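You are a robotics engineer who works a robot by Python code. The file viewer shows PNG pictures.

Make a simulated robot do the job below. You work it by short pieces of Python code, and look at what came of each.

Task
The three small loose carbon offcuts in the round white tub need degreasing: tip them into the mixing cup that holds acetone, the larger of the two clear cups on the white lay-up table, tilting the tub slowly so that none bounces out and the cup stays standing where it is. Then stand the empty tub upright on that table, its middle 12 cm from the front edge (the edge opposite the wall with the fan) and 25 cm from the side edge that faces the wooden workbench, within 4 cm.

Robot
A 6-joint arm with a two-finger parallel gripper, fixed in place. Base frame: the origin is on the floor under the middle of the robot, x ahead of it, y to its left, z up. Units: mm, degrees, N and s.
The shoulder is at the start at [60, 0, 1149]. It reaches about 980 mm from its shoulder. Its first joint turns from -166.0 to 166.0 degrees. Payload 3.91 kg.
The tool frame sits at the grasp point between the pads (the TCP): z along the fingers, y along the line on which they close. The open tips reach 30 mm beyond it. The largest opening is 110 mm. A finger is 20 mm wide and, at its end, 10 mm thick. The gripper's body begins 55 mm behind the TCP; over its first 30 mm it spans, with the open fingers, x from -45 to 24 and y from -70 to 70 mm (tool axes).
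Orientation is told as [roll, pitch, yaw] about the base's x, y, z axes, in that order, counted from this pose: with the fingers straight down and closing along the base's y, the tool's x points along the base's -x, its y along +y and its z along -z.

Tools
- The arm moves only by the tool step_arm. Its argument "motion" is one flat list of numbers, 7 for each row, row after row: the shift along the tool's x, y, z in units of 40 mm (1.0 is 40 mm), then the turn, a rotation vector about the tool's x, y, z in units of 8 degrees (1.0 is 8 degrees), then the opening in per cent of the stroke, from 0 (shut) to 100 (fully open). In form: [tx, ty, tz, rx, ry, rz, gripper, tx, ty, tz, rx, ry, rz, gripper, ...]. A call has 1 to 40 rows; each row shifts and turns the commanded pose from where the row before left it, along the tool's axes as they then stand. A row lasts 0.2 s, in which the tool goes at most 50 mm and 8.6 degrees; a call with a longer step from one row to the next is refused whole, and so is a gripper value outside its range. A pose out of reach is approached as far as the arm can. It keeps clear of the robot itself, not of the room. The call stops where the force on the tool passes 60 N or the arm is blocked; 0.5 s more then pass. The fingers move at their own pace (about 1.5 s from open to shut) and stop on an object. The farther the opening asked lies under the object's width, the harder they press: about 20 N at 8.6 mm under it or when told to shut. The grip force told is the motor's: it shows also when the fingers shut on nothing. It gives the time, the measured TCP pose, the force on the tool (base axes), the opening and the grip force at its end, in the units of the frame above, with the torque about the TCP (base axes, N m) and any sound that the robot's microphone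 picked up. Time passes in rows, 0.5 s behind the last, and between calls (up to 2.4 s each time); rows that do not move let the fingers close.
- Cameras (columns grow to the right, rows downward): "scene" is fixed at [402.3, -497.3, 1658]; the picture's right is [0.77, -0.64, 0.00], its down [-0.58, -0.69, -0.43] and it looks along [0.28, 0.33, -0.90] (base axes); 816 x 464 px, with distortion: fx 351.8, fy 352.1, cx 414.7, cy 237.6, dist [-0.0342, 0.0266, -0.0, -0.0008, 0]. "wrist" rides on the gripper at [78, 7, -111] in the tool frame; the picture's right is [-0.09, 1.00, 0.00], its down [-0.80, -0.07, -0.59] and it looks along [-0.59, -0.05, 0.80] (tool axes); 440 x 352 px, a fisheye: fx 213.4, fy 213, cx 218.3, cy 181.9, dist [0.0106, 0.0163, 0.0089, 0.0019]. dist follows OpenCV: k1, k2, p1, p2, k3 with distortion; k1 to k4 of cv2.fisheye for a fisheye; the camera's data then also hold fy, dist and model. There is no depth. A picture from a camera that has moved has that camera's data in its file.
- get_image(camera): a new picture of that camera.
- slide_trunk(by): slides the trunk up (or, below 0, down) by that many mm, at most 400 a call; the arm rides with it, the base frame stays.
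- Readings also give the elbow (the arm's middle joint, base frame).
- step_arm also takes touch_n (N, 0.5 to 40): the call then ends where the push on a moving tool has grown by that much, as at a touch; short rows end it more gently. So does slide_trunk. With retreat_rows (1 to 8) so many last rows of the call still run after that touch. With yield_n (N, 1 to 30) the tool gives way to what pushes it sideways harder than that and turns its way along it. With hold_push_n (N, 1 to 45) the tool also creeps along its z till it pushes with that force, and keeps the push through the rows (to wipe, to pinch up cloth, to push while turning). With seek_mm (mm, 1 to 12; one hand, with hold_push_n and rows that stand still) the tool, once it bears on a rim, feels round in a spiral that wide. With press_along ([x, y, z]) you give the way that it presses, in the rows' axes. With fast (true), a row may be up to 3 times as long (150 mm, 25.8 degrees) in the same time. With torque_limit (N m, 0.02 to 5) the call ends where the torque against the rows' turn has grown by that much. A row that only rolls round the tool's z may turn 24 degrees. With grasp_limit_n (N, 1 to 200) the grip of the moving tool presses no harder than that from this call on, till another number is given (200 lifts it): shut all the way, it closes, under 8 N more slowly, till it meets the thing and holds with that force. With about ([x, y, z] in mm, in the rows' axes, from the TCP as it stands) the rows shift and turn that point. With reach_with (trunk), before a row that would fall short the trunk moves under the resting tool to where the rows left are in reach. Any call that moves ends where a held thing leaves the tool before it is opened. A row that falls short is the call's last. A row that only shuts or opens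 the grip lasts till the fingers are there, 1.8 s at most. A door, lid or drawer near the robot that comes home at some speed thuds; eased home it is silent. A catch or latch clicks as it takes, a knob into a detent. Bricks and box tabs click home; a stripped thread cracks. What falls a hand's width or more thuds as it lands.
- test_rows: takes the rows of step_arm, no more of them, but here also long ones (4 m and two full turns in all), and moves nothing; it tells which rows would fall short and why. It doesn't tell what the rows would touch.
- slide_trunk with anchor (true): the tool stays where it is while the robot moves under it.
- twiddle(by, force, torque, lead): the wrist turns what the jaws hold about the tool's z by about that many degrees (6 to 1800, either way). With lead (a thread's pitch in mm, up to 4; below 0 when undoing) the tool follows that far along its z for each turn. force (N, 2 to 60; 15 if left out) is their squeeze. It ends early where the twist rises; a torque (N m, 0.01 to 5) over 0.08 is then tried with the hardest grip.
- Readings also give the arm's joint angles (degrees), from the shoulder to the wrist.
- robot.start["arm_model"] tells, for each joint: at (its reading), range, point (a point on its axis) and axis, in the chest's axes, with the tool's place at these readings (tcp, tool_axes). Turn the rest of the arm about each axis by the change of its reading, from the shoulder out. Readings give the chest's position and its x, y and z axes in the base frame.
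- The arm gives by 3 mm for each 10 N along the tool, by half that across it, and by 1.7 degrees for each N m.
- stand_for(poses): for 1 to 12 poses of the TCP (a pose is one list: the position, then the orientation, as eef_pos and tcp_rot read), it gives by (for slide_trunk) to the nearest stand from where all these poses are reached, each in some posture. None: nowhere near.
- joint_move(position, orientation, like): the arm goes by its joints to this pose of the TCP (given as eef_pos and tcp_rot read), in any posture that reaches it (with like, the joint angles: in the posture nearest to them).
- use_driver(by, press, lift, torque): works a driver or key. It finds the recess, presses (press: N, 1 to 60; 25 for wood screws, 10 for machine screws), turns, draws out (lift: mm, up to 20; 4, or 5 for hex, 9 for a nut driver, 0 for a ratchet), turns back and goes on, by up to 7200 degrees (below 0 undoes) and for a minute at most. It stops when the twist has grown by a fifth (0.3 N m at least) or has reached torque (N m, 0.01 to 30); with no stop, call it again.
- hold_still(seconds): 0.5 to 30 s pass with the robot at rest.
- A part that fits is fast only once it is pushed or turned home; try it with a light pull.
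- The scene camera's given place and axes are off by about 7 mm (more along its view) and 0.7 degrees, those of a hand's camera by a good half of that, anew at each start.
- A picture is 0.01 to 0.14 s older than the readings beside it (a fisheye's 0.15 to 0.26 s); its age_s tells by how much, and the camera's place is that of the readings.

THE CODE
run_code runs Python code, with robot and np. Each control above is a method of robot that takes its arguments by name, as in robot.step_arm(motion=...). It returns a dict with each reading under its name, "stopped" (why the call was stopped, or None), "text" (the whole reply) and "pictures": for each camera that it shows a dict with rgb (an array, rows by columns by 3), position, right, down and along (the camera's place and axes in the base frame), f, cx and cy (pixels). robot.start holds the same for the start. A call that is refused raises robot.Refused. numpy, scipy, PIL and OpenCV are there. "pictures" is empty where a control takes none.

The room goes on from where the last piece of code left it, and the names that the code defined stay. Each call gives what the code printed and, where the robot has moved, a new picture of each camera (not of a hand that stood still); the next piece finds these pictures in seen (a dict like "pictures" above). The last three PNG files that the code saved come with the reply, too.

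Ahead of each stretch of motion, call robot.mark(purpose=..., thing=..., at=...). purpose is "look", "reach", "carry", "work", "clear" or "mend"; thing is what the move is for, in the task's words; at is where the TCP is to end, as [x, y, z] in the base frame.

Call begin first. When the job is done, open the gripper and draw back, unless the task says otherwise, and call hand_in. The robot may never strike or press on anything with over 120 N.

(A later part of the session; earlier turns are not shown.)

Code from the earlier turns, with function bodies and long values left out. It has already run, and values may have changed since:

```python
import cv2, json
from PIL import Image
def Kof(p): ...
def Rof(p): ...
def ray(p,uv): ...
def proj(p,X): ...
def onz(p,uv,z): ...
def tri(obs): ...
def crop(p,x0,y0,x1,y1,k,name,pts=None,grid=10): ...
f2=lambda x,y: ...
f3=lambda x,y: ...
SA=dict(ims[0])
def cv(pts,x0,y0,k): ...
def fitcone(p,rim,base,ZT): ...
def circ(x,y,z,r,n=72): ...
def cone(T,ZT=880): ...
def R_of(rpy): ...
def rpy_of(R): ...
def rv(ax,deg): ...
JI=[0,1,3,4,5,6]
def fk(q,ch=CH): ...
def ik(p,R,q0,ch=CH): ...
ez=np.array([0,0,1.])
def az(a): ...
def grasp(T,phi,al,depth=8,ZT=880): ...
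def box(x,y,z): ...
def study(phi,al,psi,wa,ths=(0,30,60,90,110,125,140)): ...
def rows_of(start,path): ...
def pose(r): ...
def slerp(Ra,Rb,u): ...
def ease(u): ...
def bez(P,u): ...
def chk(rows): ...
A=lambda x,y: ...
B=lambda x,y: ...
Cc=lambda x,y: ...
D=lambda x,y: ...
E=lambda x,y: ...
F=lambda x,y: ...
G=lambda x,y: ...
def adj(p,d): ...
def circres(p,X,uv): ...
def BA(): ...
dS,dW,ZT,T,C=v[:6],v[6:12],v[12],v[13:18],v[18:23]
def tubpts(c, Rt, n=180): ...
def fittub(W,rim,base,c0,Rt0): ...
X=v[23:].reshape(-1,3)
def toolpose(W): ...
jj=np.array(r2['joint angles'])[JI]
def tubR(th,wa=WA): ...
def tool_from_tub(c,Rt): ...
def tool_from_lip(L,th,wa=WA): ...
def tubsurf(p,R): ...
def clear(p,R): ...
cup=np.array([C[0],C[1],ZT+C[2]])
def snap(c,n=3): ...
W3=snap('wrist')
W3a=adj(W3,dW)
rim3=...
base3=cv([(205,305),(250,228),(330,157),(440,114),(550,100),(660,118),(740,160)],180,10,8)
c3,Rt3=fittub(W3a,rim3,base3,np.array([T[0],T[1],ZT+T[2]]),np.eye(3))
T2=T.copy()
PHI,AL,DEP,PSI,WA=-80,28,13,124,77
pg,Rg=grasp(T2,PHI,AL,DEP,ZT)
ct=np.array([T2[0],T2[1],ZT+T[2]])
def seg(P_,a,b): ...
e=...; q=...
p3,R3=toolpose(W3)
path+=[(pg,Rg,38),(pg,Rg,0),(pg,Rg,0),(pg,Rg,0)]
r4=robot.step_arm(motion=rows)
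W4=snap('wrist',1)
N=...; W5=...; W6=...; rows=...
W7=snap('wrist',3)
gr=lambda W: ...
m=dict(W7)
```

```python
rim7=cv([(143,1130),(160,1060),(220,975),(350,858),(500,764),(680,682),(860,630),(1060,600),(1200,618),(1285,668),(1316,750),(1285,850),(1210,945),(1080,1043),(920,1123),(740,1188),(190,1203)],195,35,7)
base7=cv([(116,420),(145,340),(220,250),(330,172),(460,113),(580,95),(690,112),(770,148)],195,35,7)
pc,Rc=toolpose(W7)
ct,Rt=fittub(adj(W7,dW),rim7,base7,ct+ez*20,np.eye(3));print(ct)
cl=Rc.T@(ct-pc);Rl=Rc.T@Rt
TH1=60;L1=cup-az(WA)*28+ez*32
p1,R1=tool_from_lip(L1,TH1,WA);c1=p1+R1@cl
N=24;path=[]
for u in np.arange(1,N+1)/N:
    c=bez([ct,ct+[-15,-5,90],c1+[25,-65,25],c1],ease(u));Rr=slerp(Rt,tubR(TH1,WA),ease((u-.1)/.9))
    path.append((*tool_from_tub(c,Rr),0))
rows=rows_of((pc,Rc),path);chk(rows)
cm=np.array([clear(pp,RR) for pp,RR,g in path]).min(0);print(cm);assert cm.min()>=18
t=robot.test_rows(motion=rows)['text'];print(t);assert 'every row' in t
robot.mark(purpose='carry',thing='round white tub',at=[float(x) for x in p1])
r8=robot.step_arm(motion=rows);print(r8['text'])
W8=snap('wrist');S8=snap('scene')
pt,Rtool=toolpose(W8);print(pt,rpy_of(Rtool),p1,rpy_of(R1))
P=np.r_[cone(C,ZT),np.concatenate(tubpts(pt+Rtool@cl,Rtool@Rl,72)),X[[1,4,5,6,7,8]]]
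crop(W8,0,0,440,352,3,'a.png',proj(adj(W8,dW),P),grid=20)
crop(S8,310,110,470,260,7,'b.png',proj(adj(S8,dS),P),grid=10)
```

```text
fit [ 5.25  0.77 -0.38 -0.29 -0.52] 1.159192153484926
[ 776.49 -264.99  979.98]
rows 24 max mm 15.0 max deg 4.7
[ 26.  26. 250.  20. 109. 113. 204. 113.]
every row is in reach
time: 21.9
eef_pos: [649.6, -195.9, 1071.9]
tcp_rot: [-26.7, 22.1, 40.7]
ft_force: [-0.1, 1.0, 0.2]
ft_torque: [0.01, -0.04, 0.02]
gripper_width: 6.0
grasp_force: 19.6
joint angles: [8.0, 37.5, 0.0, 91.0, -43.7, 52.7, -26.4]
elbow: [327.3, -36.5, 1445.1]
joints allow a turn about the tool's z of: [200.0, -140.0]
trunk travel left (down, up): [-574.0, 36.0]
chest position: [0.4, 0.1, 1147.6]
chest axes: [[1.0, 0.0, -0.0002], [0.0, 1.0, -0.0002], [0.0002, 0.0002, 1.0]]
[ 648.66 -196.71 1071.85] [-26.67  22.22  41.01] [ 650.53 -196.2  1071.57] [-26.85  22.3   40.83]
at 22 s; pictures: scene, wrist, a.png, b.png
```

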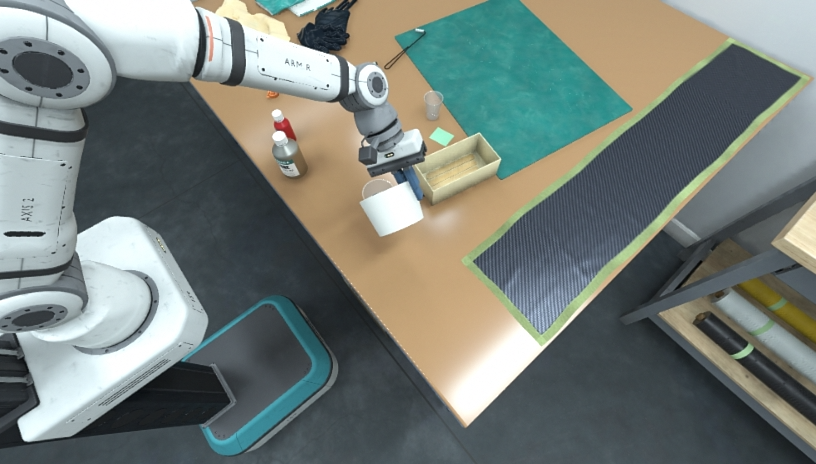

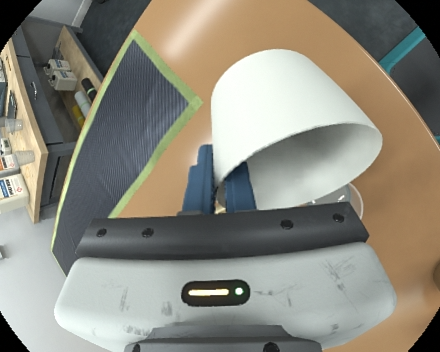

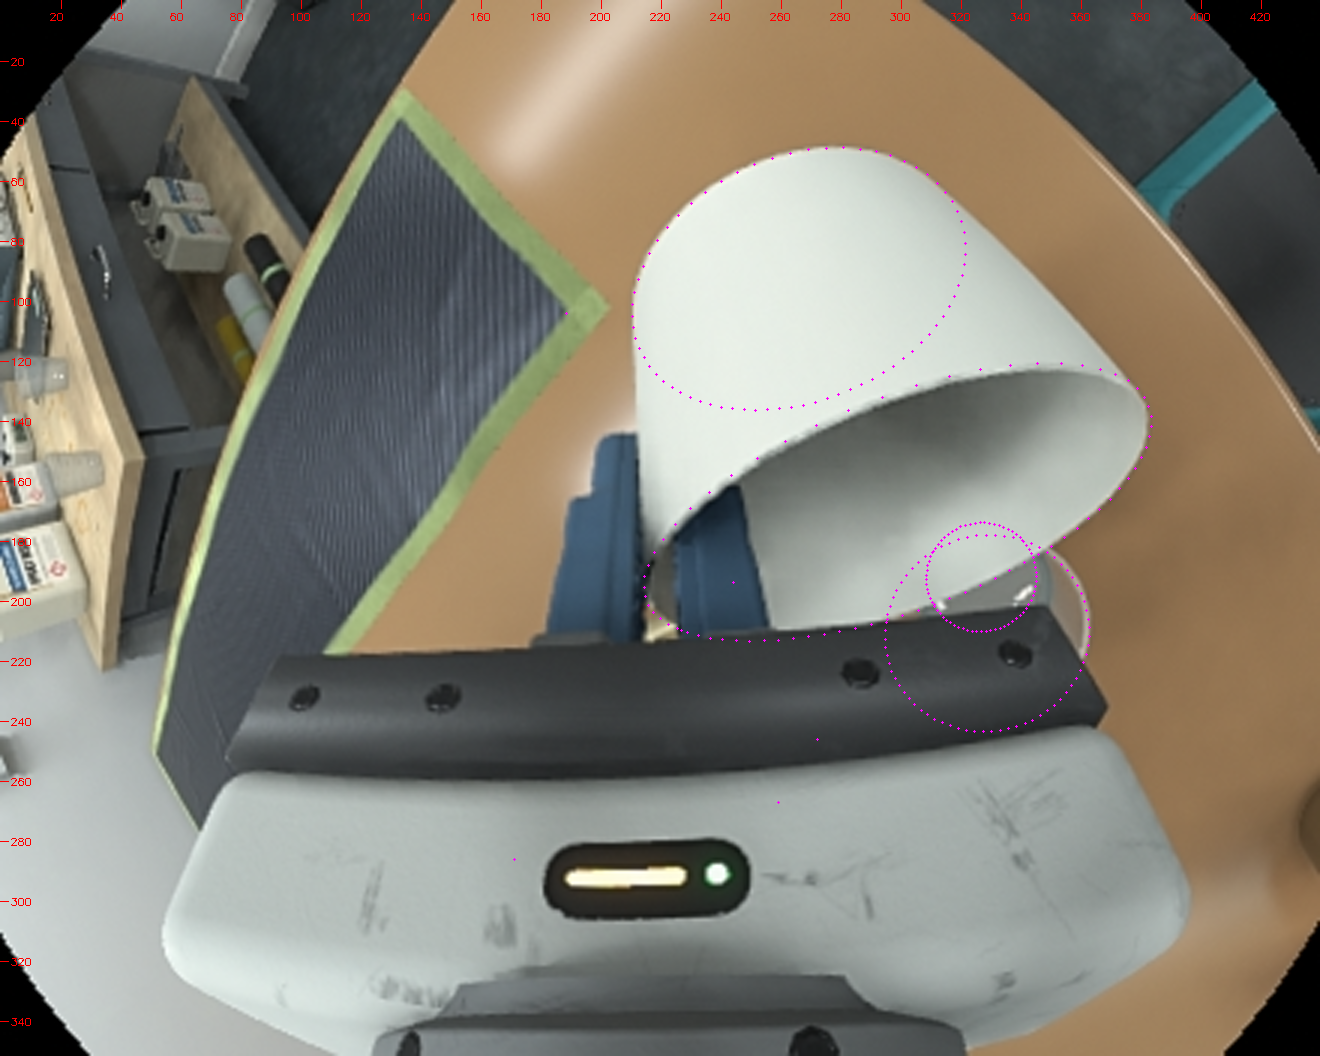

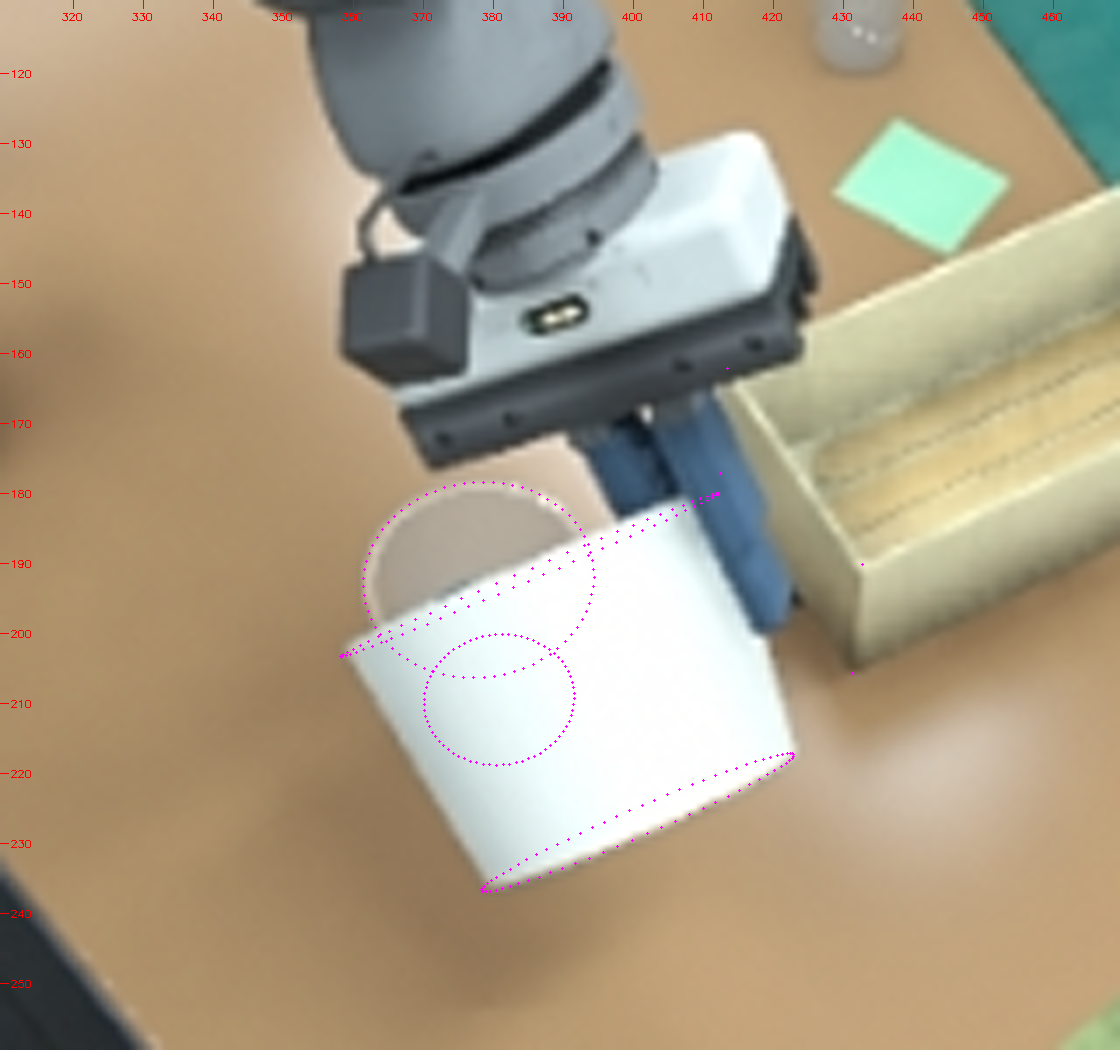

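```python
from scipy.interpolate import PchipInterpolator as PI
def lip_at(th):
    u=ease((th-60)/26);return cup-az(WA)*(28-10*u)+ez*(32-25*ease((th-60)/29))
thf=PI([0,1,4,10,14,38,40],[60,61.5,70,84,89.5,118.5,120])
path=[(*tool_from_lip(lip_at(th),th,WA),0) for th in thf(np.arange(1,41))]
pc=(p1+pt+np.array(r8['eef_pos']))/3;Rc=slerp(R1,Rtool,.5)
rows=rows_of((pc,Rc),path);chk(rows)
cm=np.array([clear(pp,RR) for pp,RR,g in path]).min(0);print(cm);assert cm.min()>=6
t=robot.test_rows(motion=rows)['text'];print(t);assert 'every row' in t
p2,R2=path[-1][:2]
robot.mark(purpose='work',thing='carbon offcuts into the mixing cup',at=[float(x) for x in p2])
r9=robot.step_arm(motion=rows);print(r9['text'])
W9=snap('wrist');S9=snap('scene')
pt,Rtool=toolpose(W9);print(pt,rpy_of(Rtool),p2,rpy_of(R2))
P=np.r_[cone(C,ZT),np.concatenate(tubpts(pt+Rtool@cl,Rtool@Rl,72)),X[[1,4,5,6,7,8]]]
crop(W9,200,30,440,290,5,'a.png',proj(adj(W9,dW),P),grid=20)
crop(S9,310,110,470,260,7,'b.png',proj(adj(S9,dS),P),grid=10)
```

```text
rows 40 max mm 5.9 max deg 3.1
[  7.  81. 192.  83.  31.  95.  79.  78.]
every row is in reach
time: 30.4
eef_pos: [673.4, -91.3, 1060.4]
tcp_rot: [-95.0, 56.8, -7.6]
ft_force: [-0.3, -0.8, 0.0]
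ft_torque: [0.0, 0.0, -0.03]
gripper_width: 6.0
grasp_force: 20.6
joint angles: [-10.1, 61.0, 0.0, 78.7, -81.3, 100.8, -6.6]
elbow: [422.0, 63.4, 1309.0]
joints allow a turn about the tool's z of: [170.0, -160.0]
trunk travel left (down, up): [-574.0, 36.0]
chest position: [0.5, -0.0, 1147.6]
chest axes: [[1.0, 0.0, -0.0002], [0.0, 1.0, 0.0], [0.0002, 0.0, 1.0]]
[ 674.58  -91.85 1061.77] [-95.01  56.98  -7.61] [ 674.54  -92.17 1059.1 ] [-95.75  56.78  -8.31]
at 30 s; pictures: scene, wrist, a.png, b.png
```

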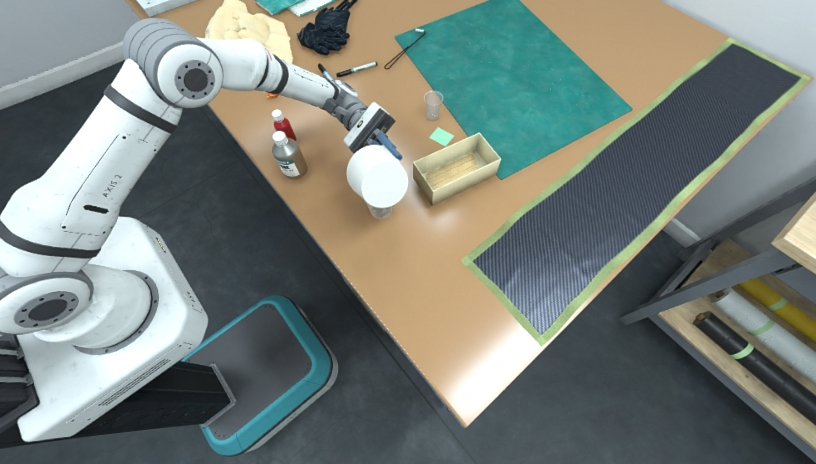

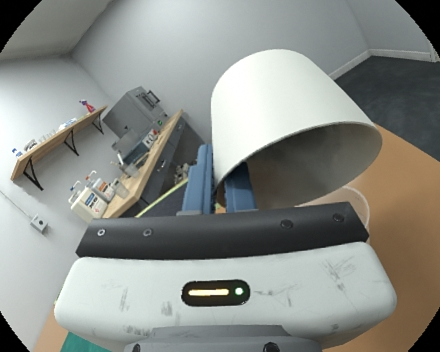

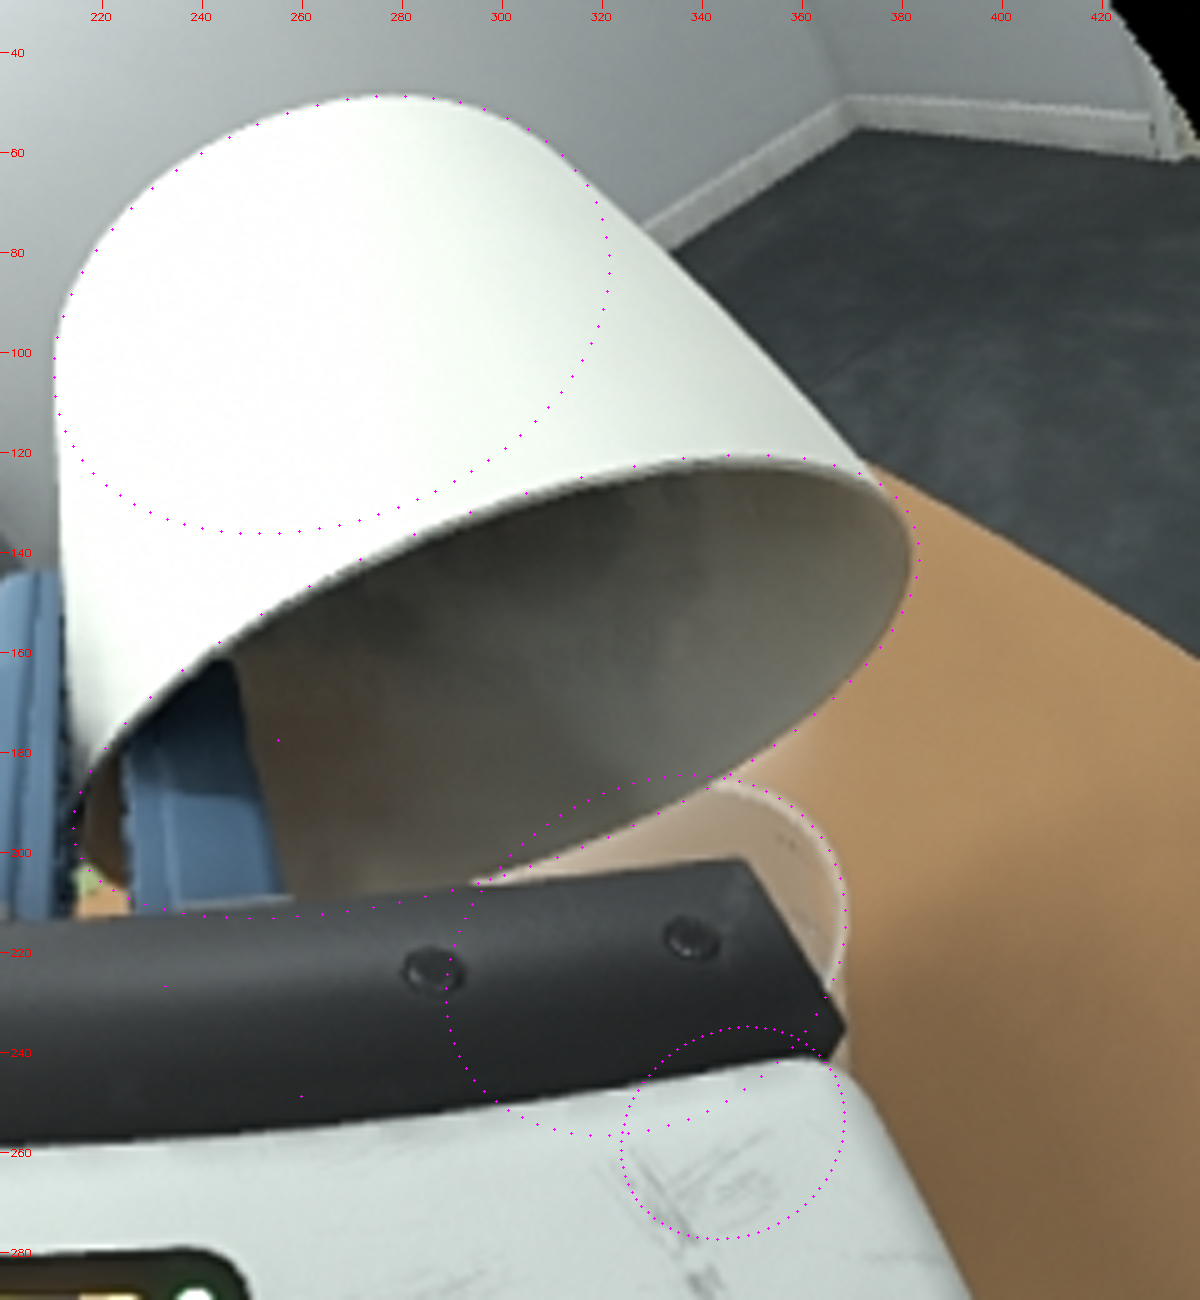

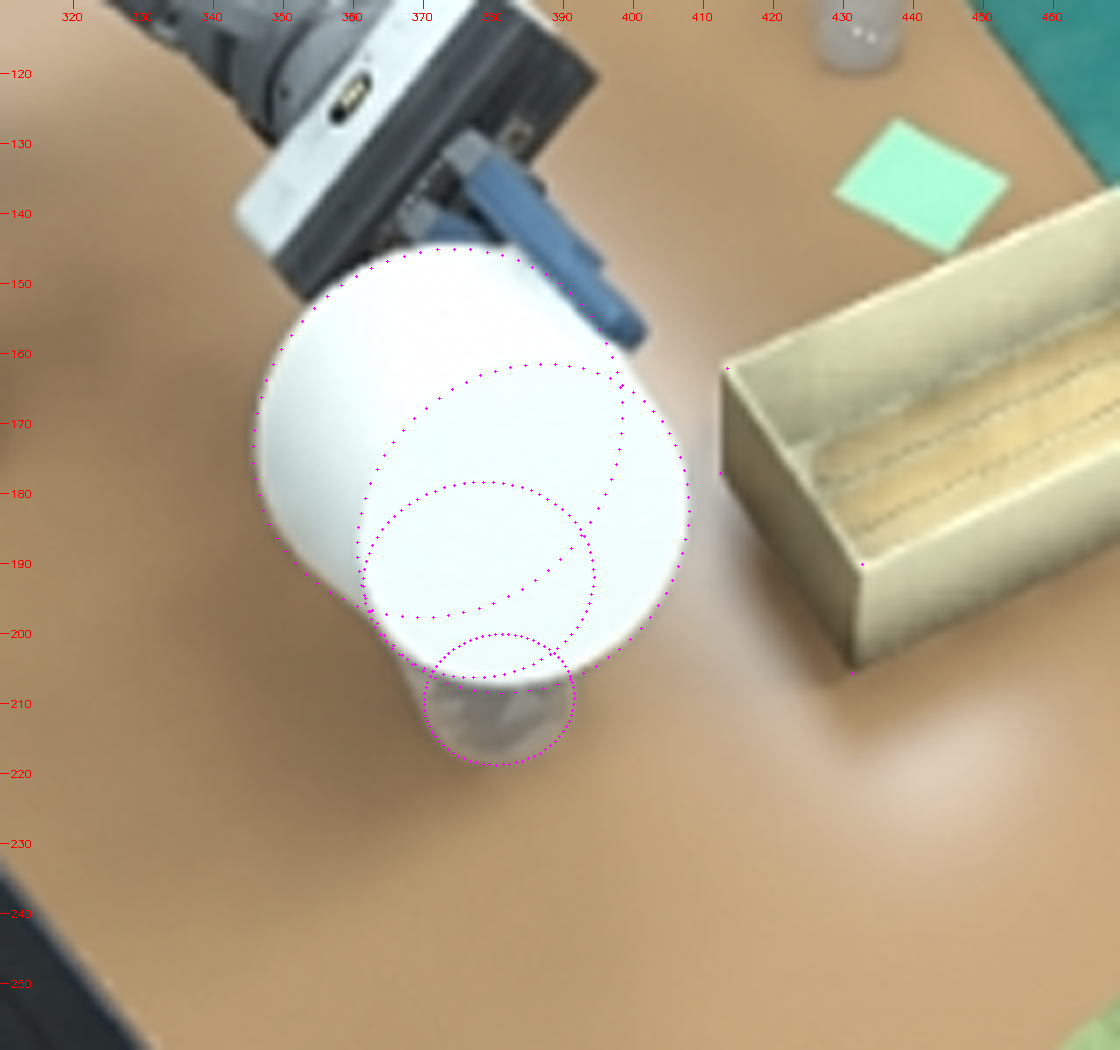

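```python
W9=snap('wrist',8);S9=snap('scene',8)
def enh(p,lo,hi):
    q=dict(p);q['rgb']=np.clip((p['rgb'].astype(float)-lo)*255/(hi-lo),0,255).astype(np.uint8);return q
crop(enh(W9,0,120),205,110,395,220,7,'a.png',grid=10)
crop(enh(S9,70,180),355,195,405,230,22,'b.png',grid=5)
Sa=adj(SA,dS)
fe=onz(Sa,[f2(932,854),f2(700,563),f2(345,117),f2(252,2)],ZT);se=onz(Sa,[f2(932,854),f2(1200,582),f2(1400,381),f2(1626,156)],ZT);print(fe,se)
print('front edge by wrist',onz(adj(W8,dW),[f3(925,0),f3(1138,187),f3(1318,440)],ZT),'side',onz(adj(W8,dW),[f3(460,0),f3(300,255)],ZT))
tgt=np.array([453.5+120,-596.5+250,960.0])
Rend=rv(ez,20)@Rt
c0=p2+R2@cl;Rt0=R2@Rl;N=28;path=[]
for u in np.arange(1,N+1)/N:
    c=bez([c0,c0+[-15,-90,65],tgt+[0,0,130],tgt+ez*6],ease(u));Rr=slerp(Rt0,Rend,ease(u/.86))
    path.append((*tool_from_tub(c,Rr),0))
pc=(p2+pt+np.array(r9['eef_pos']))/3;Rc=slerp(R2,Rtool,.5)
rows=rows_of((pc,Rc),path);chk(rows);q=np.array(r9['joint angles'])[JI]
for pp,RR,g in path:
    q,e=ik(pp,RR,q);print(pp.round(),q.round(),round(e,1),clear(pp,RR))
```

```text
[[ 455.38 -595.41  881.48]
 [ 456.34 -206.12  881.48]
 [ 455.53  783.28  881.48]
 [ 455.68 1169.4   881.48]] [[ 455.38 -595.41  881.48]
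 [ 881.6  -594.96  881.48]
 [1309.98 -597.65  881.48]
 [1940.32 -593.58  881.48]]
front edge by wrist [[ 452.01 -327.7   881.48]
 [ 451.14 -192.79  881.48]
 [ 454.66  -51.91  881.48]] side [[ 608.49 -591.87  881.48]
 [ 848.68 -599.6   881.48]]
rows 28 max mm 22.4 max deg 7.5
[ 674.  -94. 1060.] [-10.  61.  79. -81. 101.  -7.] 0.0 [  7.  82. 193.  88.  32.  96.  81.  80.]
[ 673.  -98. 1062.] [-10.  60.  79. -80.  99.  -6.] 0.0 [  9.  82. 197.  89.  33.  98.  85.  86.]
[ 672. -105. 1066.] [ -9.  58.  80. -79.  97.  -6.] 0.0 [ 11.  84. 203.  91.  35. 102.  92.  94.]
[ 670. -114. 1071.] [ -8.  56.  82. -77.  94.  -6.] 0.0 [ 13.  86. 211.  94.  40. 107. 101. 103.]
[ 667. -126. 1076.] [ -7.  54.  83. -75.  90.  -6.] 0.0 [ 17.  88. 220.  97.  47. 115. 112. 114.]
[ 664. -140. 1081.] [ -5.  51.  85. -73.  86.  -6.] 0.0 [ 20.  91. 232. 101.  57. 123. 124. 128.]
[ 660. -156. 1086.] [ -3.  48.  86. -70.  81.  -6.] 0.0 [ 25.  94. 244. 106.  67. 133. 138. 142.]
[ 655. -174. 1091.] [ -1.  45.  88. -67.  75.  -8.] 0.0 [ 32.  97. 256. 110.  78. 143. 154. 158.]
[ 650. -194. 1094.] [  2.  42.  89. -63.  69. -10.] 0.0 [ 40. 101. 268. 115.  93. 152. 176. 174.]
[ 645. -215. 1096.] [  6.  39.  90. -59.  63. -13.] 0.0 [ 49. 106. 280. 110. 106. 162. 200. 187.]
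[ 640. -236. 1096.] [  9.  37.  91. -53.  57. -17.] 0.0 [ 60. 112. 293. 106. 118. 171. 228. 198.]
[ 634. -258. 1094.] [ 14.  36.  91. -46.  52. -24.] 0.0 [ 71. 120. 305. 101. 129. 179. 257. 208.]
[ 628. -279. 1090.] [ 18.  35.  90. -37.  47. -32.] 0.0 [ 83. 128. 317.  96. 142. 188. 286. 216.]
[ 623. -299. 1085.] [ 22.  35.  90. -26.  44. -41.] 0.0 [ 94. 136. 330.  92. 155. 198. 313. 222.]
[ 618. -318. 1077.] [ 26.  36.  88. -15.  43. -51.] 0.0 [105. 144. 342.  87. 168. 208. 336. 226.]
[ 613. -335. 1068.] [ 30.  37.  87.  -4.  43. -61.] 0.0 [116. 152. 353.  82. 181. 217. 358. 223.]
[ 609. -350. 1057.] [ 34.  39.  85.   6.  44. -70.] 0.0 [125. 159. 364.  77. 192. 226. 378. 215.]
[ 606. -363. 1045.] [ 37.  41.  83.  14.  46. -77.] 0.0 [133. 165. 374.  71. 202. 234. 396. 205.]
[ 603. -373. 1033.] [ 39.  44.  81.  21.  49. -83.] 0.0 [140. 170. 382.  65. 210. 241. 411. 194.]
[ 601. -382. 1020.] [ 41.  46.  79.  26.  51. -87.] 0.0 [145. 173. 390.  58. 216. 245. 423. 180.]
[ 599. -388. 1007.] [ 43.  49.  78.  30.  53. -90.] 0.0 [148. 175. 395.  50. 220. 248. 433. 162.]
[ 598. -392.  994.] [ 44.  51.  77.  33.  55. -92.] 0.0 [150. 177. 400.  42. 222. 249. 440. 144.]
[ 597. -395.  983.] [ 45.  52.  76.  35.  56. -94.] 0.0 [152. 178. 403.  34. 222. 249. 444. 129.]
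[ 597. -397.  973.] [ 45.  54.  75.  35.  56. -95.] 0.0 [153. 178. 405.  25. 221. 247. 445. 118.]
[ 596. -398.  965.] [ 45.  54.  75.  36.  55. -95.] 0.0 [153. 178. 406.  17. 219. 245. 445. 110.]
[ 596. -398.  959.] [ 45.  55.  75.  36.  55. -96.] 0.0 [153. 178. 406.  10. 217. 243. 444. 103.]
[ 596. -398.  955.] [ 45.  55.  75.  36.  55. -96.] 0.0 [153. 177. 406.   7. 216. 242. 444.  99.]
[ 596. -398.  954.] [ 45.  55.  75.  36.  54. -96.] 0.0 [153. 177. 406.   5. 215. 241. 444.  98.]
at 30 s; pictures: a.png, b.png
```

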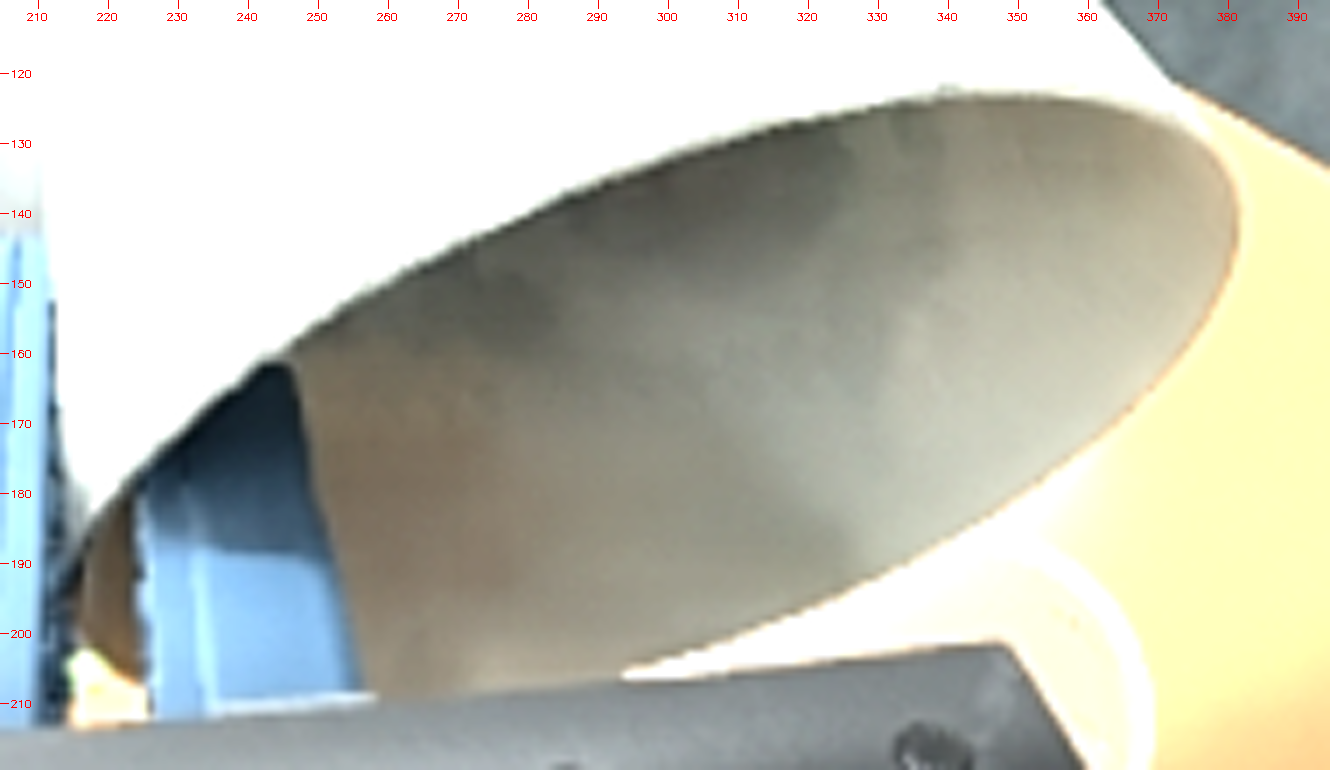

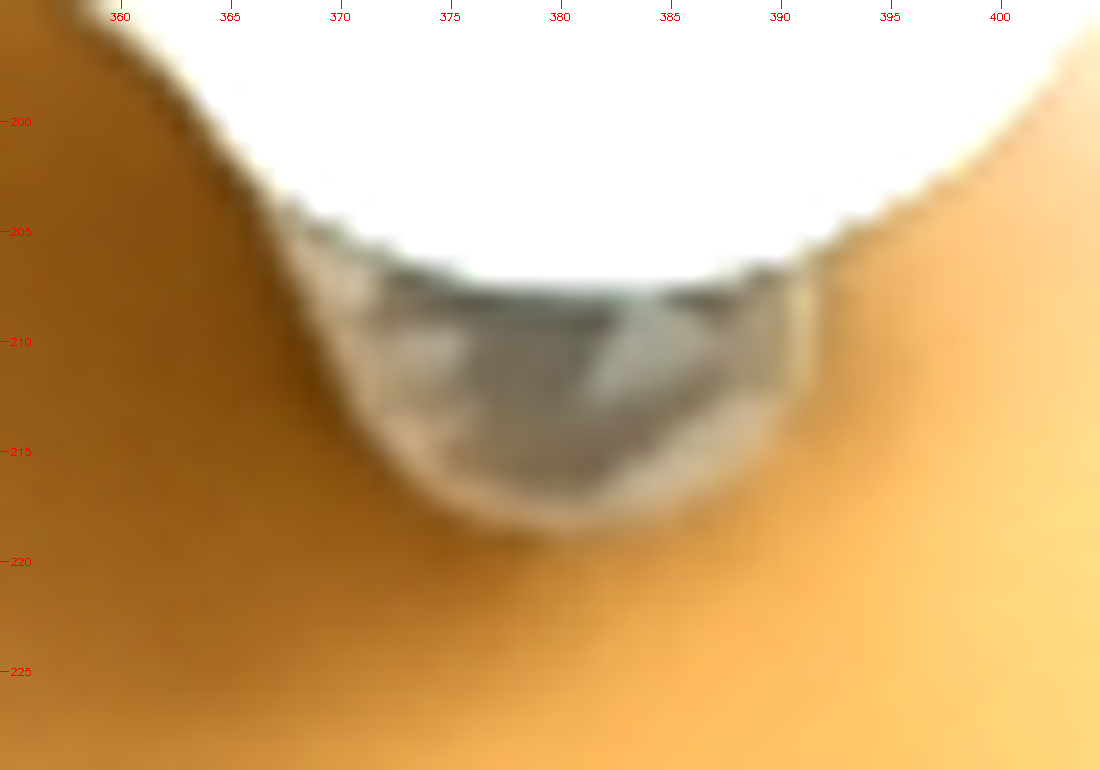

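```python
t=robot.test_rows(motion=rows)['text'];print(t);assert 'every row' in t
p3,R3=path[-1][:2]
robot.mark(purpose='carry',thing='empty tub',at=[float(x) for x in p3-ez*6])
r10=robot.step_arm(motion=rows);print(r10['text'])
if not r10['stopped']:
    rows=rows_of((p3,R3),[(p3-ez*d,R3,0) for d in(1.5,3,4.3,5.3,6.2,7,7.8,8.6,9.4)])
    r11=robot.step_arm(motion=rows,touch_n=1.5);print(r11['text'])
W11=snap('wrist');S11=snap('scene',6)
pt,Rtool=toolpose(W11);print(pt,pt+Rtool@cl)
m=dict(W11);m['rgb']=np.dstack([gr(W7),gr(W11),gr(W11)])
crop(m,195,35,395,215,5,'a.png',grid=10)
crop(enh(S11,60,210),350,170,410,230,18,'b.png',proj(Sa,cone(C,ZT))[::3],grid=5)
```

```text
every row is in reach
time: 36.2
eef_pos: [597.2, -398.7, 953.5]
tcp_rot: [7.6, -27.9, 26.3]
ft_force: [-1.3, -0.9, 0.3]
ft_torque: [0.0, -0.03, -0.01]
gripper_width: 6.0
grasp_force: 19.8
joint angles: [45.2, 55.4, 0.0, 75.1, 36.5, 54.1, -96.4]
elbow: [309.7, -250.1, 1343.2]
joints allow a turn about the tool's z of: [260.0, -70.0]
trunk travel left (down, up): [-574.0, 36.0]
chest position: [0.5, -0.1, 1147.6]
chest axes: [[1.0, 0.0, -0.0003], [0.0, 1.0, 0.0001], [0.0003, -0.0001, 1.0]]
time: 37.8
eef_pos: [596.7, -400.8, 948.9]
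tcp_rot: [7.7, -27.9, 26.3]
ft_force: [0.3, -0.1, 0.5]
ft_torque: [0.01, 0.06, 0.0]
gripper_width: 6.0
grasp_force: 19.8
joint angles: [45.1, 55.9, 0.0, 75.0, 36.5, 53.9, -96.6]
elbow: [308.6, -250.7, 1343.1]
joints allow a turn about the tool's z of: [270.0, -70.0]
trunk travel left (down, up): [-574.0, 36.0]
chest position: [0.3, -0.0, 1147.6]
chest axes: [[1.0, 0.0, -0.0001], [0.0, 1.0, 0.0], [0.0001, 0.0, 1.0]]
stopped in row 6: the force on the tool changed by as much as was asked; the commanded pose now lies on the row's line, as far along as the tool got
[ 598.23 -400.13  948.88] [ 575.31 -348.27  960.76]
at 38 s; pictures: scene, wrist, a.png, b.png
```

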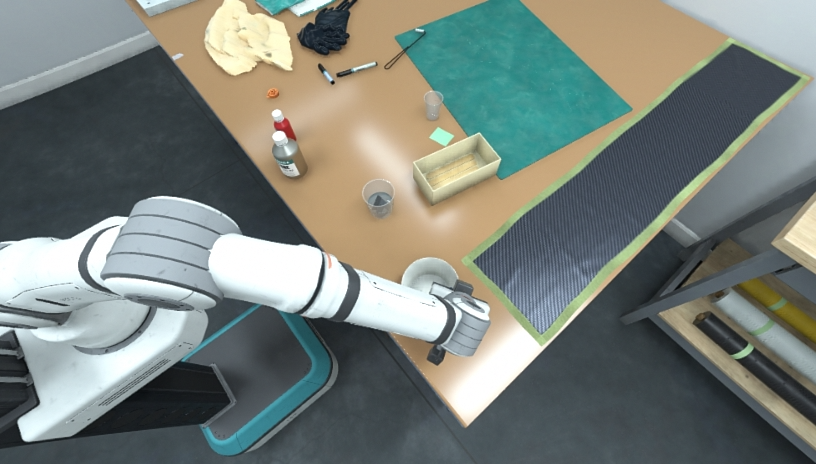

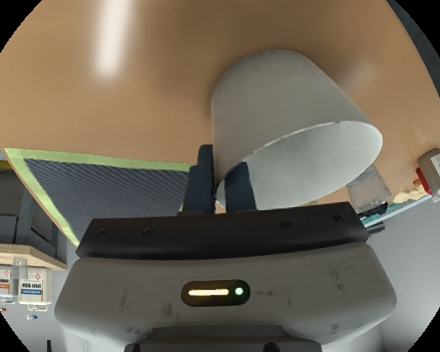

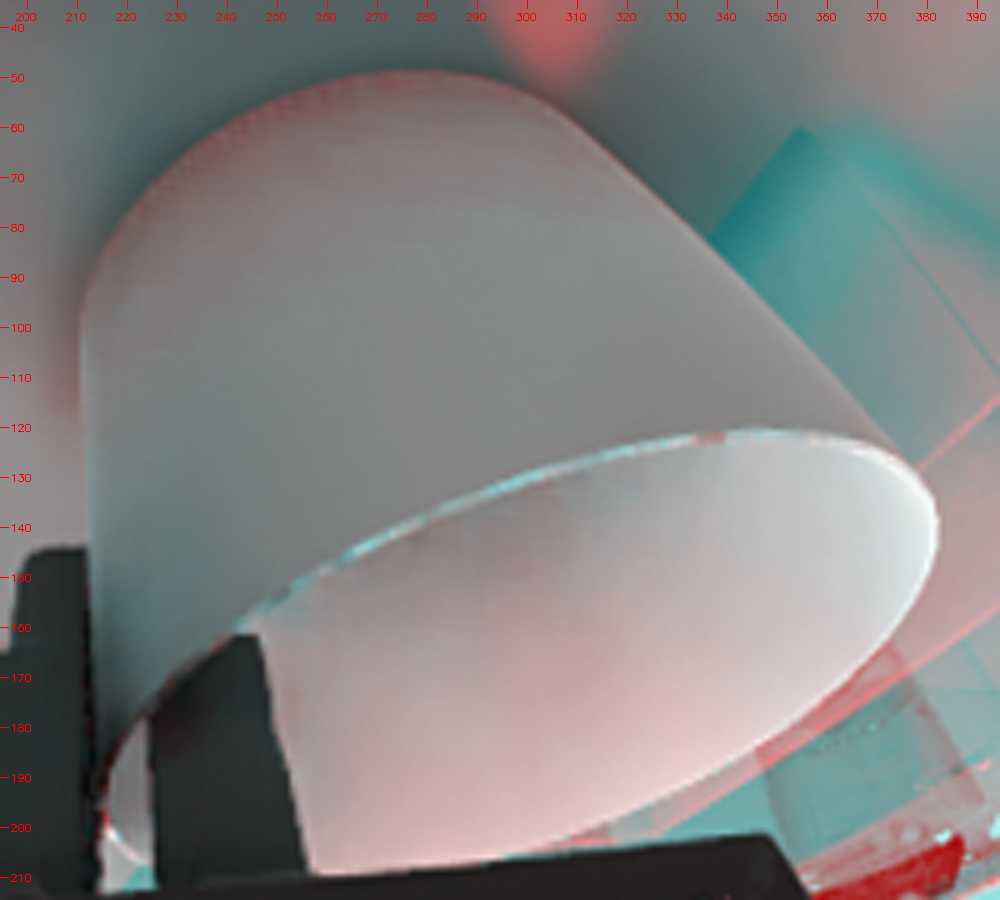

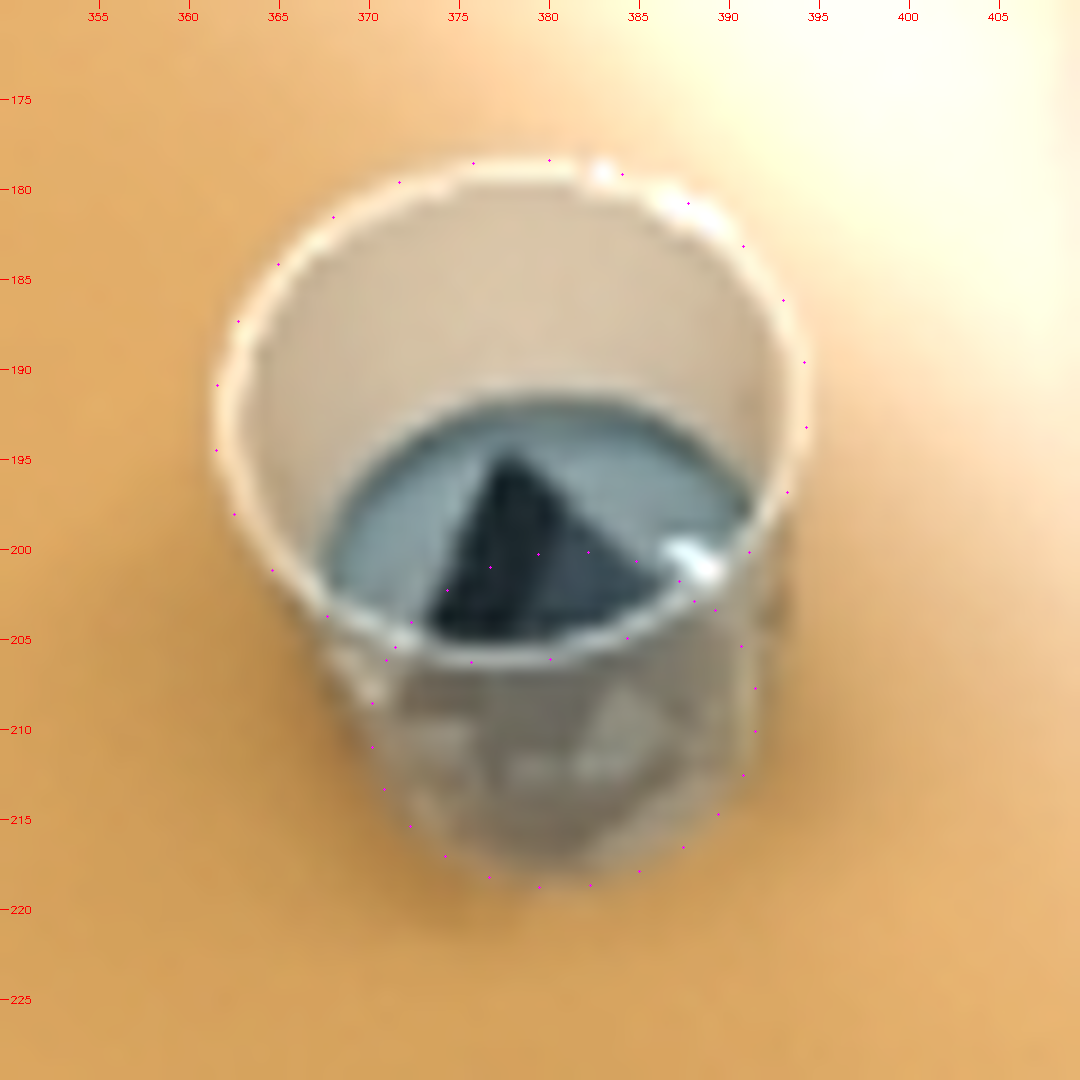

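```python
pc,Rc=pt,Rtool;pe=np.array([520,-375,1180.]);Re=R_of([0,0,5]);N=14
path=[(pc,Rc,36),(pc,Rc,36)]
for u in np.arange(1,N+1)/N:
    pp=bez([pc,pc+ez*70-Rc[:,2]*35,pc+ez*170-Rc[:,2]*35,pe],ease(u))
    path.append((pp,slerp(Rc,Re,ease((u-.25)/.75)),36 if pp[2]-pc[2]<65 else 100))
rows=rows_of((pc,Rc),path);chk(rows)
robot.mark(purpose='clear',thing='empty tub',at=[float(x) for x in pe])
r12=robot.step_arm(motion=rows);print(r12['text'])
W12=snap('wrist');S12=snap('scene',4)
Tt=T.copy();Tt[:2]=tgt[:2]
P=np.r_[cone(Tt,ZT),cone(C,ZT),X[[0,1,4,6]]]
crop(W12,80,30,400,220,4,'a.png',proj(adj(W12,dW),P),grid=20)
crop(S12,330,110,560,340,5,'b.png',proj(Sa,P),grid=20)
```

```text
rows 16 max mm 28.5 max deg 5.3
time: 42.0
eef_pos: [518.7, -374.9, 1180.4]
tcp_rot: [0.2, 0.1, 4.7]
ft_force: [0.8, 0.0, 0.7]
ft_torque: [-0.02, 0.0, -0.03]
gripper_width: 109.6
grasp_force: 0.0
joint angles: [39.3, 30.0, 0.0, 79.9, 0.1, 70.3, -44.0]
elbow: [236.9, -146.4, 1477.7]
joints allow a turn about the tool's z of: [210.0, -120.0]
trunk travel left (down, up): [-574.0, 36.0]
chest position: [0.3, -0.1, 1147.6]
chest axes: [[1.0, 0.0, -0.0001], [0.0, 1.0, 0.0001], [0.0001, -0.0001, 1.0]]
at 42 s; pictures: scene, wrist, a.png, b.png
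```

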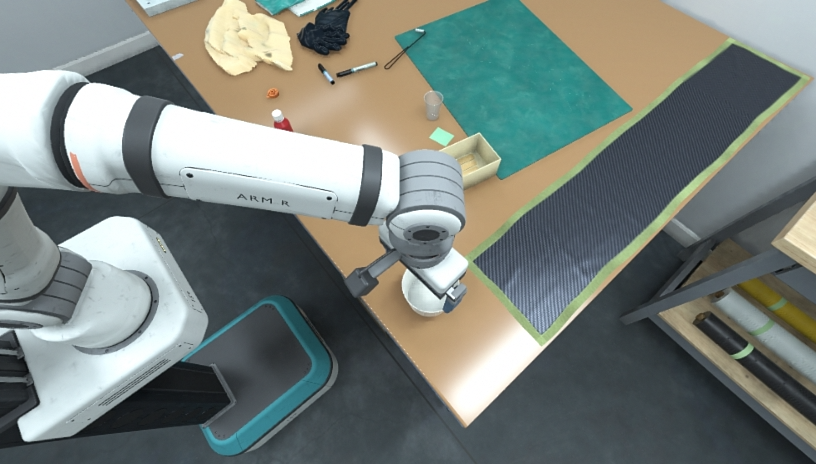

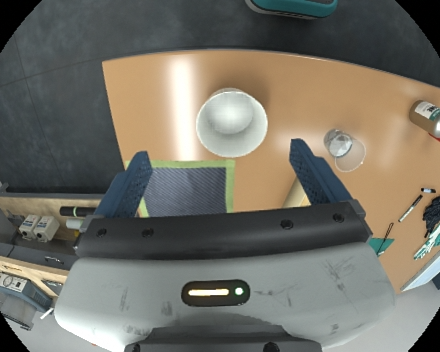

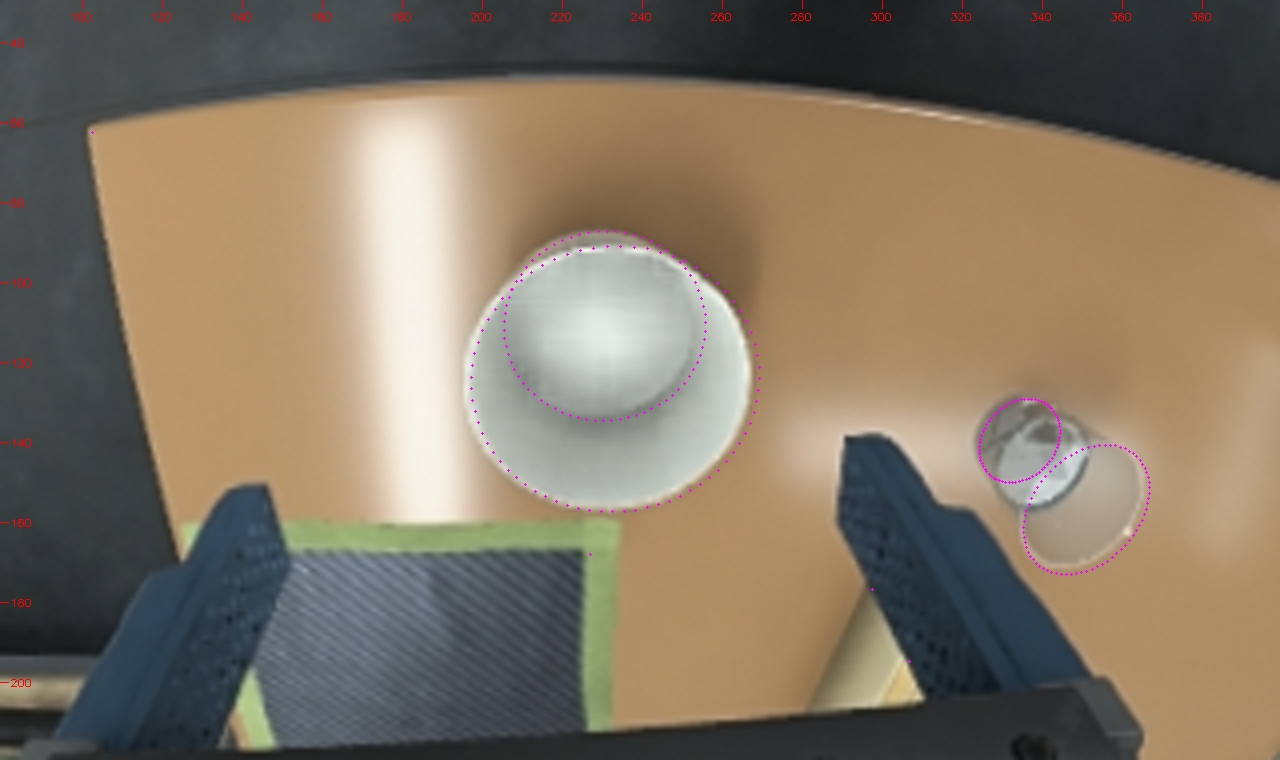

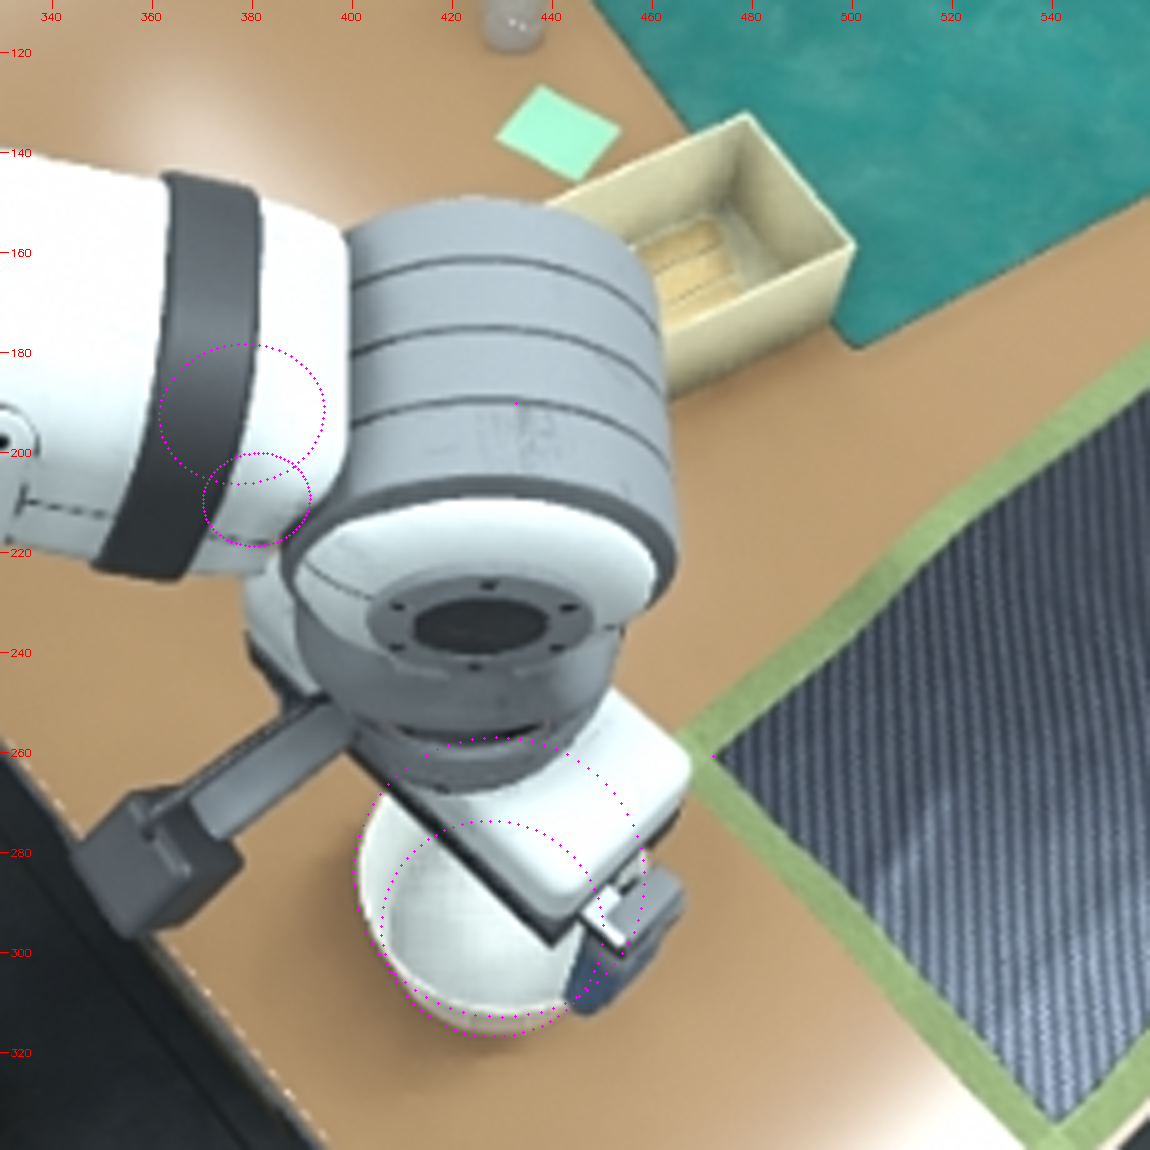

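Request:
hand_in()

```text
Handed in.
```

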